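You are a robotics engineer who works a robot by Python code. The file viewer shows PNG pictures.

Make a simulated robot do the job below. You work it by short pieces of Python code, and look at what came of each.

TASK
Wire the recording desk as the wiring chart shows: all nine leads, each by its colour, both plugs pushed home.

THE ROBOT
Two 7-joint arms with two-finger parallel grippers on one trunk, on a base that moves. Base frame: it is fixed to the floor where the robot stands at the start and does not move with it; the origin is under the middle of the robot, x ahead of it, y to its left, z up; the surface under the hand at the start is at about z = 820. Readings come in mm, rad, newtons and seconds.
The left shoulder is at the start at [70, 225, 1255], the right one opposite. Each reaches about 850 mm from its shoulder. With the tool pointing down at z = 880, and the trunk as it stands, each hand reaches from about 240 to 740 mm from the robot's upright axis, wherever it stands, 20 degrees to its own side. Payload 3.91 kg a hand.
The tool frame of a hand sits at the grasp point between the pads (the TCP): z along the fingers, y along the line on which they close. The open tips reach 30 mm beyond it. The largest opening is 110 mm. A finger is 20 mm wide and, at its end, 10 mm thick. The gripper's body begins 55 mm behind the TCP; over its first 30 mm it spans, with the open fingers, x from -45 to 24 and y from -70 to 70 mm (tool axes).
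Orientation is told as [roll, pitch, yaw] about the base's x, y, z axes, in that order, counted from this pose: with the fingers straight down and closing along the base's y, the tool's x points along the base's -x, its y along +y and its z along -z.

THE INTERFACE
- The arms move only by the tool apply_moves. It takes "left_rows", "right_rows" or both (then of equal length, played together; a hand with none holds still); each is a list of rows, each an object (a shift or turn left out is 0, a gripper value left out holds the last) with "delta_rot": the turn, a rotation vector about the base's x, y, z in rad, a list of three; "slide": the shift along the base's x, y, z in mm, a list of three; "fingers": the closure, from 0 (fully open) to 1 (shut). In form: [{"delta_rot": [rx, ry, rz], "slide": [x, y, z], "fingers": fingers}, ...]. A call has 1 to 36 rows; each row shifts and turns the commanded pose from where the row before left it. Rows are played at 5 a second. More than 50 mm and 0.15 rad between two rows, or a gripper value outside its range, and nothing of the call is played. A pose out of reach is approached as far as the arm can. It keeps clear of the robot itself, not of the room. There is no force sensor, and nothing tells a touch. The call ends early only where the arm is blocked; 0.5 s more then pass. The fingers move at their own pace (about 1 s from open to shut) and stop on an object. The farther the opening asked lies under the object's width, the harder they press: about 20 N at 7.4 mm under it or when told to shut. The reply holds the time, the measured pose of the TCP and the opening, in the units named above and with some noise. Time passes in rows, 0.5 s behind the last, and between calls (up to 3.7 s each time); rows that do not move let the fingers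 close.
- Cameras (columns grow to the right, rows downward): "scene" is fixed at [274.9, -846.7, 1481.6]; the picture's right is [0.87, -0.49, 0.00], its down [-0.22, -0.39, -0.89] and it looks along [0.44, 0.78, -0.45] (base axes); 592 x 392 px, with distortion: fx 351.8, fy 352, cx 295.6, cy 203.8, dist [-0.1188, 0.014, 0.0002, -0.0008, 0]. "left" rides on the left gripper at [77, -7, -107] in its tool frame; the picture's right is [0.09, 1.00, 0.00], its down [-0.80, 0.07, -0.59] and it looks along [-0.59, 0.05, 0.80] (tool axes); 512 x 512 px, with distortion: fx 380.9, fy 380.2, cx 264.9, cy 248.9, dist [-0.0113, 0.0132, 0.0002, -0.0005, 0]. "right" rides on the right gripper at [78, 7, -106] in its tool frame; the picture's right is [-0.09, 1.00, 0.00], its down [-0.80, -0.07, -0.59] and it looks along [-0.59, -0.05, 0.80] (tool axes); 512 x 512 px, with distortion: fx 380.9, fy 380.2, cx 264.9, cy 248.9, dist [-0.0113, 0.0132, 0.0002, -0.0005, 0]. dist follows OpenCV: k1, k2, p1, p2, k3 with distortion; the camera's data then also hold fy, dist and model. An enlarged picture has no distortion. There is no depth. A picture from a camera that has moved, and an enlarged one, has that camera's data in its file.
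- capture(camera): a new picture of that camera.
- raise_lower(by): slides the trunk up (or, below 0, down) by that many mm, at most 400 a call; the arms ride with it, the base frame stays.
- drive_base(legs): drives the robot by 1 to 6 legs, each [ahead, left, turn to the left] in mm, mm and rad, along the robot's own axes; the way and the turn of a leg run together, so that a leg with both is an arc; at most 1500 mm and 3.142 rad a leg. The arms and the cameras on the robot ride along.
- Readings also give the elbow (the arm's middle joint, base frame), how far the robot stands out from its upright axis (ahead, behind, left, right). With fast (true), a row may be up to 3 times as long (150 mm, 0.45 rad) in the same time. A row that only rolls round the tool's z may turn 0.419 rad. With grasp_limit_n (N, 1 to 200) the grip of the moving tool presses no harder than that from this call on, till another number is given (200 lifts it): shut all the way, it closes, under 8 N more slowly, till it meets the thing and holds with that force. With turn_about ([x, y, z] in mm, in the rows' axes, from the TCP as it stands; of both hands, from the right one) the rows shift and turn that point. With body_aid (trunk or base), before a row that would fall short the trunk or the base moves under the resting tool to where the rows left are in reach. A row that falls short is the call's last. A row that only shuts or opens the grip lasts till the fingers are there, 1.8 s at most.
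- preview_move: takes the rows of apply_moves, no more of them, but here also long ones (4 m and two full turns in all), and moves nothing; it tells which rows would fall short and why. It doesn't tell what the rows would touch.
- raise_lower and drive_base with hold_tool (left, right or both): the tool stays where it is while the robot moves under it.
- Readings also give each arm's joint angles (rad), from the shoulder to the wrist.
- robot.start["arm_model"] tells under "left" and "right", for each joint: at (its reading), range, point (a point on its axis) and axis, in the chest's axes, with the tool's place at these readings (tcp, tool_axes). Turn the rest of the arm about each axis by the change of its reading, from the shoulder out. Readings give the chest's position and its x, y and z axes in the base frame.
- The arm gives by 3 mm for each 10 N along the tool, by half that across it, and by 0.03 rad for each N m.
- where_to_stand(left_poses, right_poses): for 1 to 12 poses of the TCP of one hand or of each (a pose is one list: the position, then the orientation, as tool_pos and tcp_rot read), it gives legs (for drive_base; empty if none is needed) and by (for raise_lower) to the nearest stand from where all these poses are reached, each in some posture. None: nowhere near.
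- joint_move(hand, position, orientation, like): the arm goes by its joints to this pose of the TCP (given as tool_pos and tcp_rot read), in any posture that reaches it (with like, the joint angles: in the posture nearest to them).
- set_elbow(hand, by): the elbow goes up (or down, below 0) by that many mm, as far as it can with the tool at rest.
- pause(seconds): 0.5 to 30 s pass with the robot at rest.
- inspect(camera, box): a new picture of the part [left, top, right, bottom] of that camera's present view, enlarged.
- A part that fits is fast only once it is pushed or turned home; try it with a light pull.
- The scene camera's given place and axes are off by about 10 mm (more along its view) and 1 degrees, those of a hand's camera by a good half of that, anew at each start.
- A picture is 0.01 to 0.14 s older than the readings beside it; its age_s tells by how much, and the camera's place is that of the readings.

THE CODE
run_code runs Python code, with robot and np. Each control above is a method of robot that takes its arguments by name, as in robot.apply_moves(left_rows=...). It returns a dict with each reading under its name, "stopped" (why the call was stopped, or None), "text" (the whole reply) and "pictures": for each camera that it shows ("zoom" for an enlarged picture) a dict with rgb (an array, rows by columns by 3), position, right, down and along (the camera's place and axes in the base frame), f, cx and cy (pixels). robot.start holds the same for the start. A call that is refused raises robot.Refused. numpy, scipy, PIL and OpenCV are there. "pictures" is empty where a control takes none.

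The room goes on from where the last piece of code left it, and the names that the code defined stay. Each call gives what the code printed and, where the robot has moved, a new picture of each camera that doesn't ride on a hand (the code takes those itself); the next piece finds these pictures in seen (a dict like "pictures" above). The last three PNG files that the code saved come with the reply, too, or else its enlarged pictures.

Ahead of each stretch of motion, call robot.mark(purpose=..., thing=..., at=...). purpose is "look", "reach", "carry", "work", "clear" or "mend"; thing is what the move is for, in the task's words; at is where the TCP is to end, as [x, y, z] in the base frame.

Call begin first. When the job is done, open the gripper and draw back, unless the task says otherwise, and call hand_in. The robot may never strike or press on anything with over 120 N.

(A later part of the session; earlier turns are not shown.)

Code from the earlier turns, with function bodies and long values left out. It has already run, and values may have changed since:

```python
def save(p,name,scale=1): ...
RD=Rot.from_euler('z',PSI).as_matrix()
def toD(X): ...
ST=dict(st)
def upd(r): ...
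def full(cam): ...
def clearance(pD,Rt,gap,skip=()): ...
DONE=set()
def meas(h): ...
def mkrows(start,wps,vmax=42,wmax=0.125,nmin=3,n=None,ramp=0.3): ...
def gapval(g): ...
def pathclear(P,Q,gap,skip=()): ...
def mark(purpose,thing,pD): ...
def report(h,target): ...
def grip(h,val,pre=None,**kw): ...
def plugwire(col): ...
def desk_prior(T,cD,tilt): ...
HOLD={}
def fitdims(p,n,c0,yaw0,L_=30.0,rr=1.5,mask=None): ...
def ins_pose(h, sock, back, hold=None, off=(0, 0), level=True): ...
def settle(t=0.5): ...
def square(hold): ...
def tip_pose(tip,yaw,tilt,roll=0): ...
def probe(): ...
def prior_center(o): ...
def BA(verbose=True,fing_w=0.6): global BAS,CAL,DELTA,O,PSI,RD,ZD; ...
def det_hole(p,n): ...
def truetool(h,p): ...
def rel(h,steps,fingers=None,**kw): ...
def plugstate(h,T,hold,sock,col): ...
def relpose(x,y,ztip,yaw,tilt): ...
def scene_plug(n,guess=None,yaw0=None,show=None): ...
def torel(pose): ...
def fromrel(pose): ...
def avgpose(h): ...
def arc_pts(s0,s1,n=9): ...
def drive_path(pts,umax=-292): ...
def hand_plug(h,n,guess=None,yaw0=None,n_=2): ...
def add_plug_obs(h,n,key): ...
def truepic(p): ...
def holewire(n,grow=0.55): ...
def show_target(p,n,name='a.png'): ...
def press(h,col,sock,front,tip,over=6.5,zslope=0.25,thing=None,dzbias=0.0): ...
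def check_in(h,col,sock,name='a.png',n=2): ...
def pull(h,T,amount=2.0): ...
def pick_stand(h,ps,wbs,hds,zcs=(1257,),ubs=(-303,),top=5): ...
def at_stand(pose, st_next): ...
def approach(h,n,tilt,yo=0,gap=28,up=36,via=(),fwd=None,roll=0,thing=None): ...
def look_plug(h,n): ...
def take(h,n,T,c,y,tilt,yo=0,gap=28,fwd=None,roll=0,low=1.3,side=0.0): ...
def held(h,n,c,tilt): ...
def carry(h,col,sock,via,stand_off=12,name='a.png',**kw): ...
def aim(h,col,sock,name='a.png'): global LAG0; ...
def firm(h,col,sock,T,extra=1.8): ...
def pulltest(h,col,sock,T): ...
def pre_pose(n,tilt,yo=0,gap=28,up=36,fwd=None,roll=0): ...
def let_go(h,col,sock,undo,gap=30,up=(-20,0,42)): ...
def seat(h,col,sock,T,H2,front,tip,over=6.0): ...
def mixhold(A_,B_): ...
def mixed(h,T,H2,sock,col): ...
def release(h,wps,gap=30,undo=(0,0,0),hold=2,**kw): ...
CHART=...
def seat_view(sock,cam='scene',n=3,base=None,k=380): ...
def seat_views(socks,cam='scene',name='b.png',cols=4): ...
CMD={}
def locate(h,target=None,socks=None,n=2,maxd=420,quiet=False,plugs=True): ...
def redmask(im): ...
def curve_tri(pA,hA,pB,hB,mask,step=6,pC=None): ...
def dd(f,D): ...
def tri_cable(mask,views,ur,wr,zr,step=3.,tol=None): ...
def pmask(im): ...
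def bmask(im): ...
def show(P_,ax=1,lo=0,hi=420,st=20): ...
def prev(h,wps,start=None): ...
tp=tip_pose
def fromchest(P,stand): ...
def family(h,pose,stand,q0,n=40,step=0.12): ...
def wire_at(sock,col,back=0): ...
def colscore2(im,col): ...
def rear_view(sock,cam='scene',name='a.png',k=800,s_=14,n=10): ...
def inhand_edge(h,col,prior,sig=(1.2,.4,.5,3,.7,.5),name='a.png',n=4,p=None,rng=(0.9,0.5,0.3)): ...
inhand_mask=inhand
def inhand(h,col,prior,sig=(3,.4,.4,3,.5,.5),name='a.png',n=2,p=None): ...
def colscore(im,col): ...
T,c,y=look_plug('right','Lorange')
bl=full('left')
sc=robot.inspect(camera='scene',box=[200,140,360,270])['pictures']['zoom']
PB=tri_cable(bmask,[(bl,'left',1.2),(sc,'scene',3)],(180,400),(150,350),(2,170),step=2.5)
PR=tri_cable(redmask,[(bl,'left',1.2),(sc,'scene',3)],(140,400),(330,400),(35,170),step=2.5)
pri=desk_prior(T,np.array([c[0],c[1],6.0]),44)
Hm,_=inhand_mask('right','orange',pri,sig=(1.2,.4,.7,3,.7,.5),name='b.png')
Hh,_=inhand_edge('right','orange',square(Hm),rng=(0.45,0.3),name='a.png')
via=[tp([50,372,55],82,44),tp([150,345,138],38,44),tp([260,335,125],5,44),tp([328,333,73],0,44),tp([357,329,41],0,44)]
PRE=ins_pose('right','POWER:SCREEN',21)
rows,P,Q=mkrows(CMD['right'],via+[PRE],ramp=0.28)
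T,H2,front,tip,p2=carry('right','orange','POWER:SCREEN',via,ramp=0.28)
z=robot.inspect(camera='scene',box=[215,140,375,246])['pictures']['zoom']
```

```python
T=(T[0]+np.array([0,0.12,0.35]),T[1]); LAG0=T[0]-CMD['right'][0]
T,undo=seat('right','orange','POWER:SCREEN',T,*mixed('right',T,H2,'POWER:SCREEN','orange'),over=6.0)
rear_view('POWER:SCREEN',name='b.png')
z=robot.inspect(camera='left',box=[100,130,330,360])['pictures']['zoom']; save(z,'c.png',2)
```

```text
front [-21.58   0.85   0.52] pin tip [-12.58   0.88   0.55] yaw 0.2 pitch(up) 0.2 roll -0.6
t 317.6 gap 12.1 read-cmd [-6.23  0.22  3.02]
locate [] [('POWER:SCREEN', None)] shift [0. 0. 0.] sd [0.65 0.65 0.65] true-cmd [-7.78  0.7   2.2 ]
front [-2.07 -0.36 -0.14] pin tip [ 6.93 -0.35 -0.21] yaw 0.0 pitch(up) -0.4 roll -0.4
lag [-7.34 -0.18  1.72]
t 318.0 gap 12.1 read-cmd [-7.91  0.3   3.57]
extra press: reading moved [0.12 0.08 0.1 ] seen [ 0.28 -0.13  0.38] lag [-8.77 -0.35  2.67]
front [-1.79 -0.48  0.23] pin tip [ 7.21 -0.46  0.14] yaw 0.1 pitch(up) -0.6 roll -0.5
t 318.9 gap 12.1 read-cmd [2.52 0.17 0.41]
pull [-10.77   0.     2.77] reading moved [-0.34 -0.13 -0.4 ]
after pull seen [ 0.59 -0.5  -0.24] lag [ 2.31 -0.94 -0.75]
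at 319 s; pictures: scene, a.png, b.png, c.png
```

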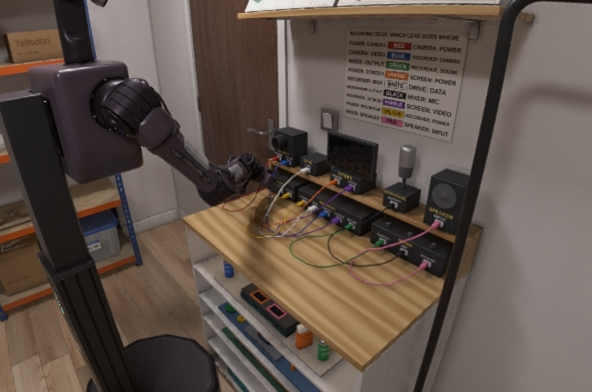

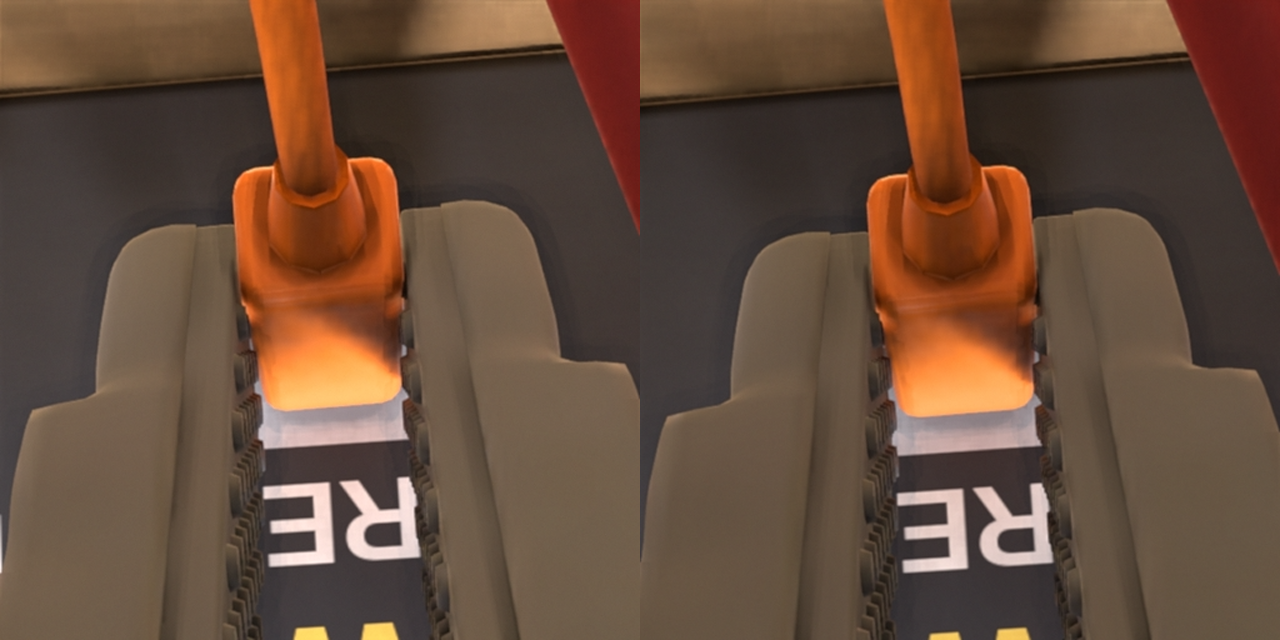

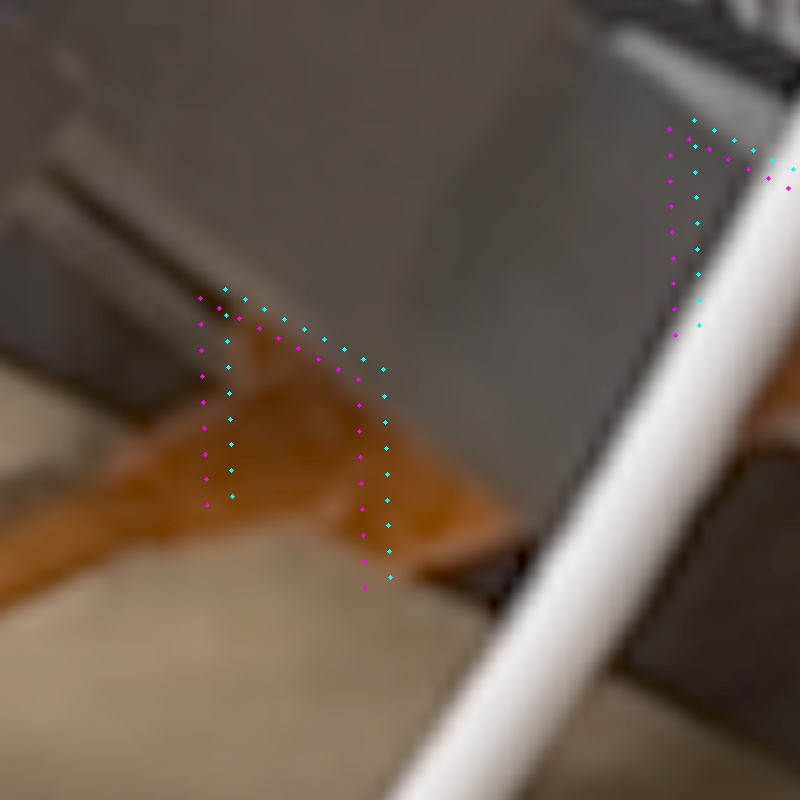

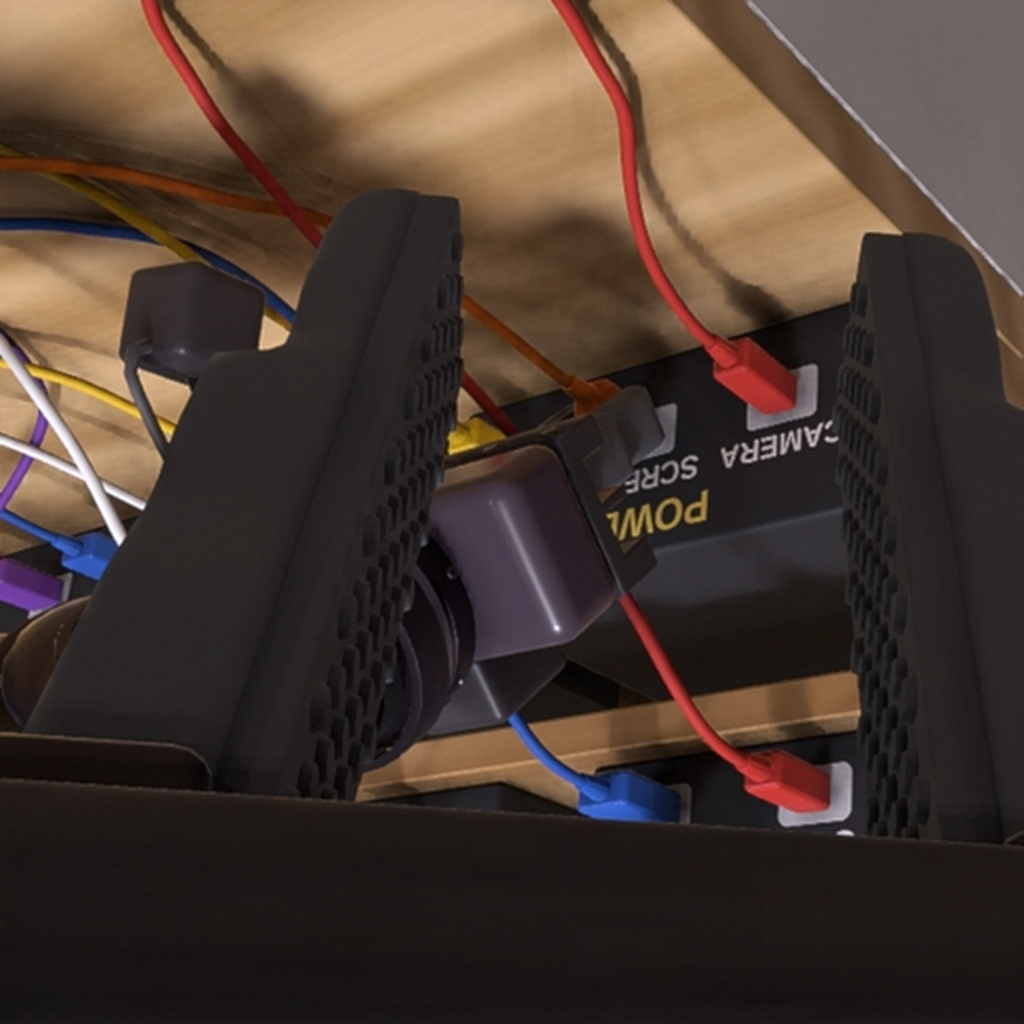

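```python
C=CMD['right']; W=(C[0]+undo+np.array([-28,3,25]),C[1])
wps=[W,tp([315,333,92],0,44),tp([235,328,160],2,42),tp([130,300,240],6,34)]
rows,P,Q=mkrows((C[0]+undo,C[1]),wps,ramp=0.3); print(len(rows),pathclear(P,Q,26)); print((P+30*Q[:,:,2]).round(0))
rows[8]['fingers']=gapval(70)
rows=[dict(slide=[float(x) for x in RD@np.array(undo,float)],fingers=gapval(26)),dict(slide=[0,0,0]),dict(slide=[0,0,0])]+rows+[dict(slide=[0,0,0])]
t_=robot.preview_move(right_rows=rows)['text']; print(t_); assert t_.startswith('every row')
DONE.add('POWER:SCREEN'); mark('clear','orange lead, plug in POWER:SCREEN',wps[-1][0])
r=upd(robot.apply_moves(right_rows=rows)); CMD['right']=wps[-1]; print(ST['time'],ST['right_finger_gap'],r['stopped'],len(DONE))
save(full('right'),'a.png',2)
z=robot.inspect(camera='scene',box=[190,140,460,319])['pictures']['zoom']; save(z,'c.png',2)
seat_views(list(CHART.keys()),name='b.png',cols=5)
```

```text
11 (('fing:power', 7.1), 0)
[[386. 326.  31.]
 [381. 326.  35.]
 [366. 328.  48.]
 [342. 330.  70.]
 [309. 333.  97.]
 [276. 333. 125.]
 [243. 329. 153.]
 [210. 323. 180.]
 [176. 314. 206.]
 [151. 306. 225.]
 [135. 302. 236.]
 [130. 300. 240.]]
every row is in reach
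322.2 69.4 None 18
[('POWER:CAMERA', -0.0, -0.2), ('CAMERA:POWER', -0.6, 0.1), ('CAMERA:VIDEO', -0.6, 0.0), ('RECORDER:CAMERA', -0.0, 0.0), ('MIXER:OUTPUT', -0.3, 0.2), ('RECORDER:SOUND', -0.2, 0.2), ('POWER:SCREEN', -0.0, 0.0), ('SCREEN:POWER', -0.7, 0.3), ('RECORDER:DISK', -0.6, 0.3), ('DRIVE:DATA', -0.5, 0.1), ('MICROPHONE:OUTPUT', -0.6, 0.1), ('MIXER:MIC', -0.9, 0.8), ('RECORDER:SCREEN', 0.1, -0.1), ('SCREEN:VIDEO', -0.4, -0.2), ('POWER:RECORDER', -0.3, 0.0), ('RECORDER:POWER', -0.2, -0.1), ('MIXER:SPEAKER', -0.9, 0.0), ('SPEAKER:INPUT', -0.7, 0.3)]
at 322 s; pictures: scene, a.png, c.png, b.png
```

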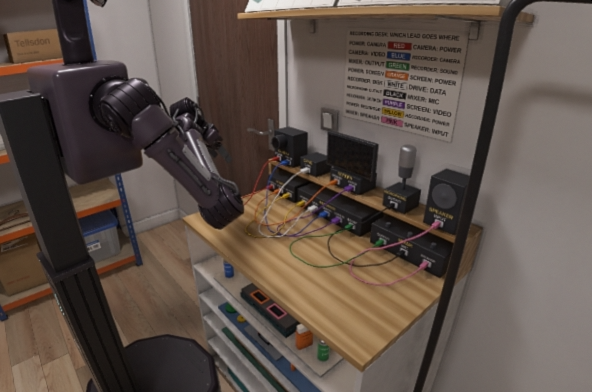

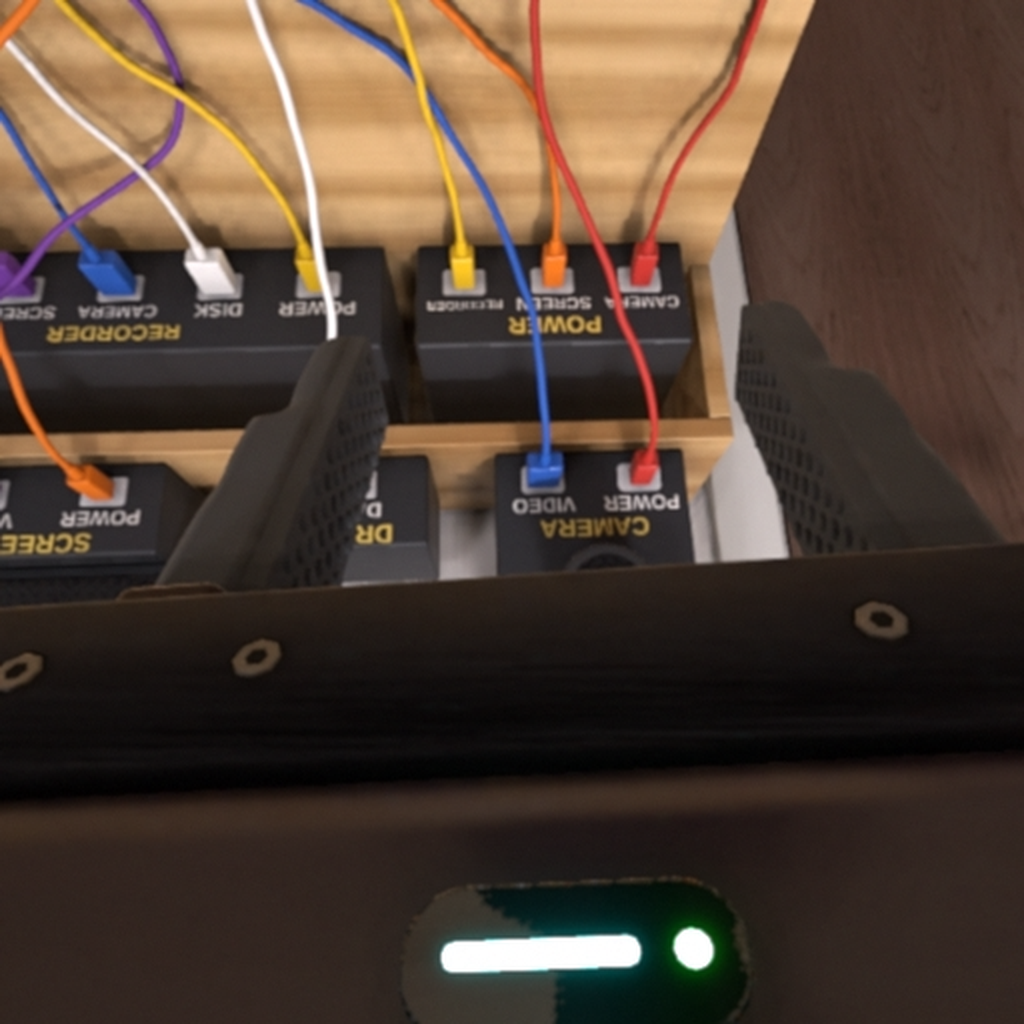

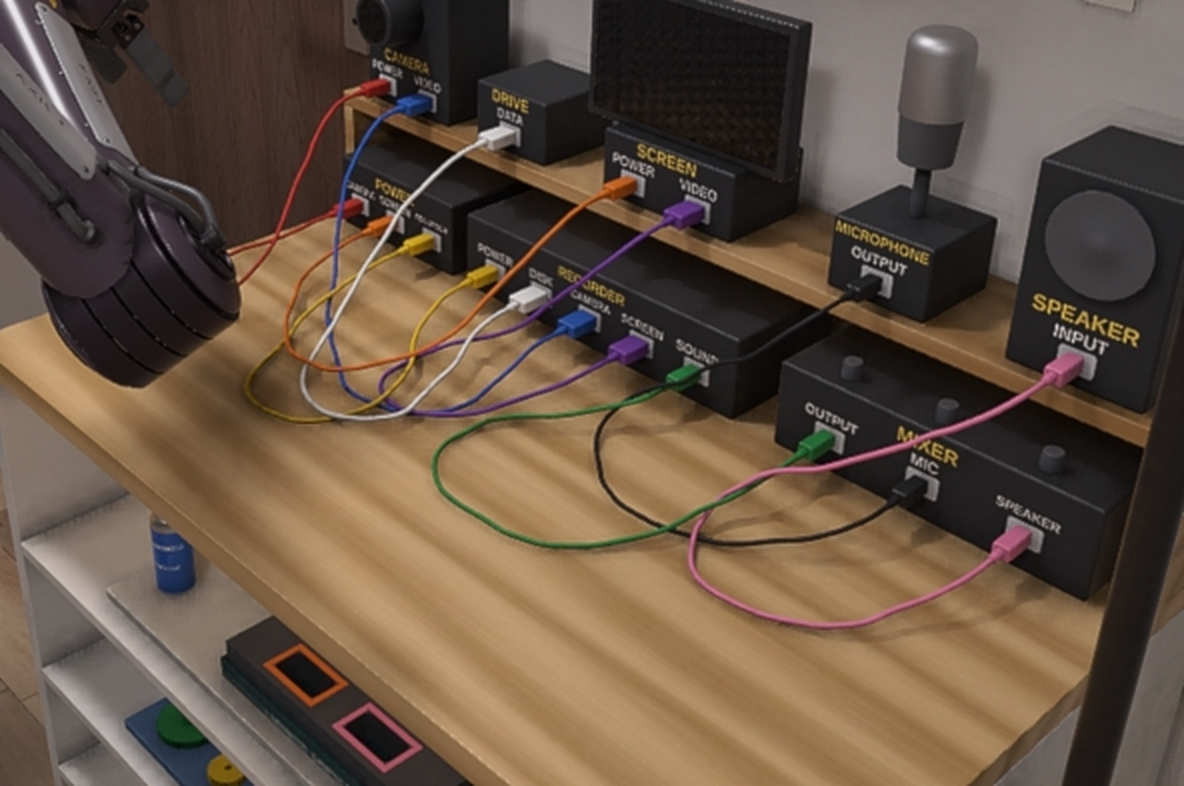

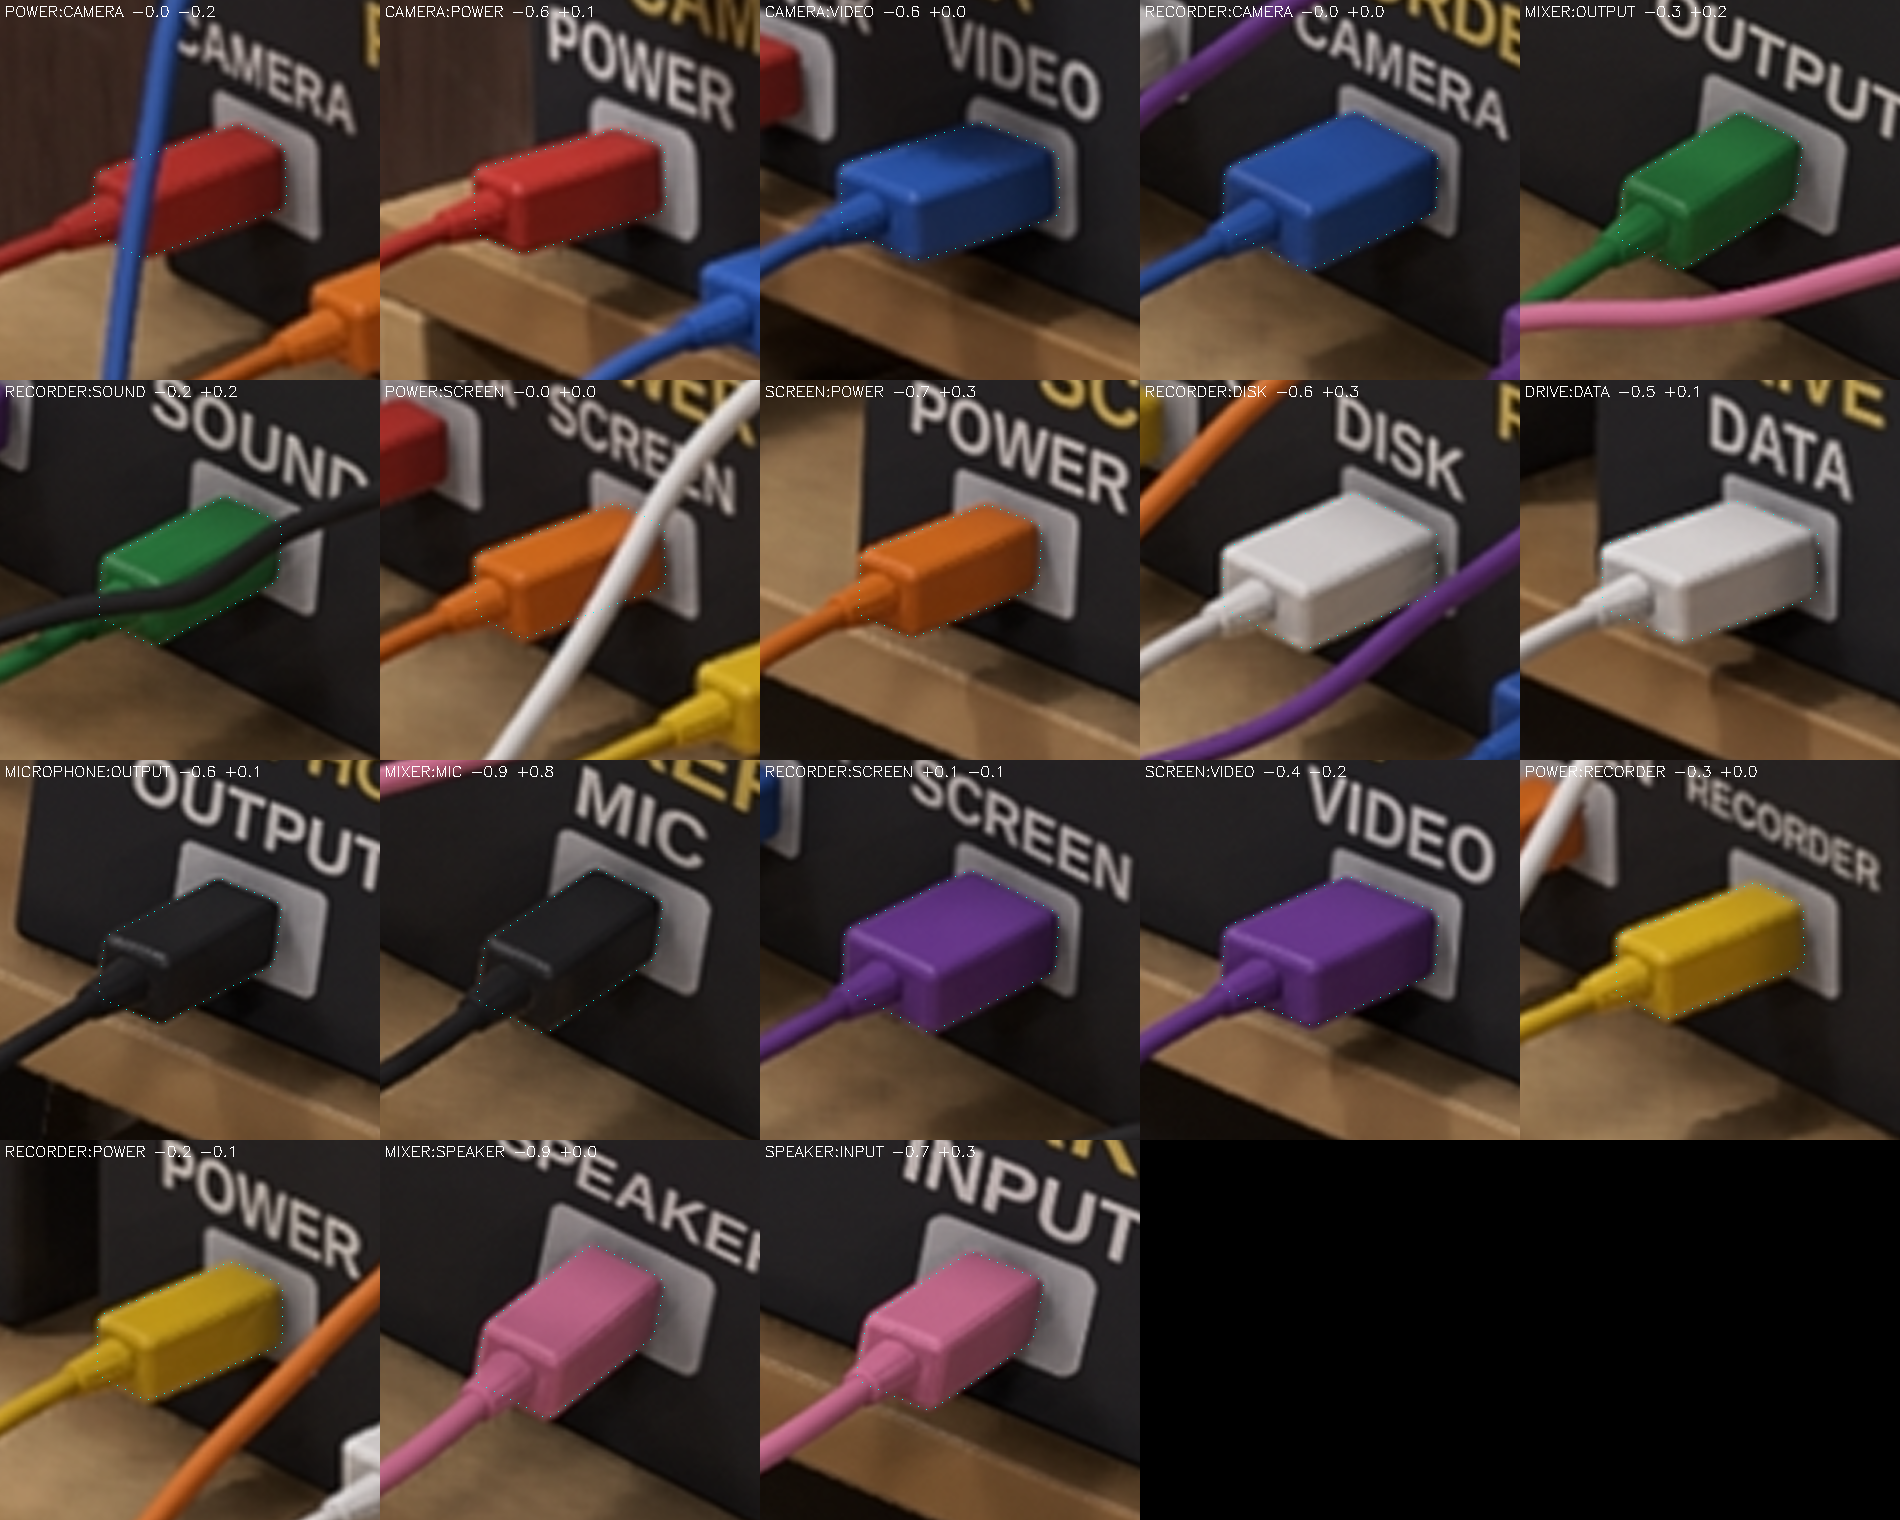

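```python
z=robot.inspect(camera='scene',box=[330,15,480,150])['pictures']['zoom']; save(z,'a.png',2)
print(CHART); print('tips',[ (h,(meas(h)[0]+30*meas(h)[1][:,2]).round(0),ST[h+'_finger_gap']) for h in ('left','right')], 'elbows',toD(ST['right_elbow']),toD(ST['left_elbow']))
```

```text
{'POWER:CAMERA': 'red', 'CAMERA:POWER': 'red', 'CAMERA:VIDEO': 'blue', 'RECORDER:CAMERA': 'blue', 'MIXER:OUTPUT': 'green', 'RECORDER:SOUND': 'green', 'POWER:SCREEN': 'orange', 'SCREEN:POWER': 'orange', 'RECORDER:DISK': 'white', 'DRIVE:DATA': 'white', 'MICROPHONE:OUTPUT': 'black', 'MIXER:MIC': 'black', 'RECORDER:SCREEN': 'purple', 'SCREEN:VIDEO': 'purple', 'POWER:RECORDER': 'yellow', 'RECORDER:POWER': 'yellow', 'MIXER:SPEAKER': 'pink', 'SPEAKER:INPUT': 'pink'}
tips [('left', array([108., 561., 205.]), 34.1), ('right', array([130., 301., 242.]), 69.4)] elbows [-64.51 -18.43 249.44] [-243.42  817.09  455.54]
at 322 s; pictures: a.png
```

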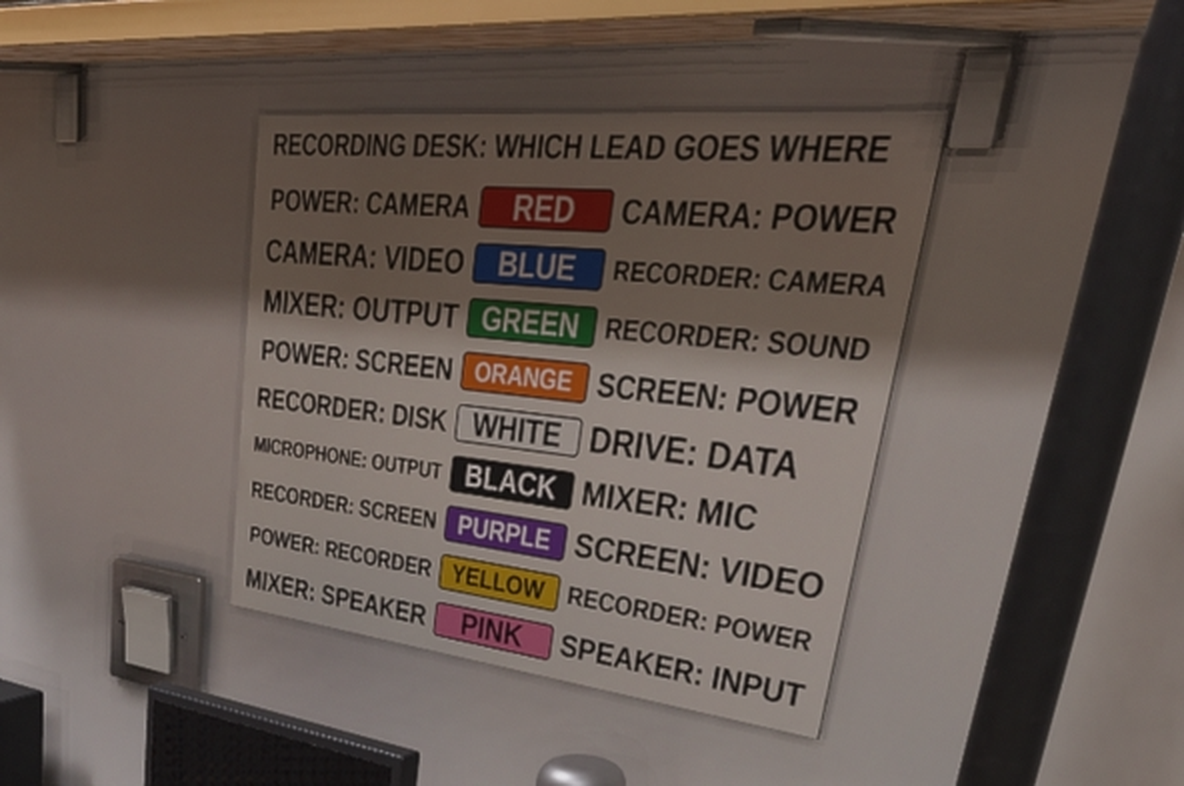

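Request:
hand_in()

```text
Handed in.
```

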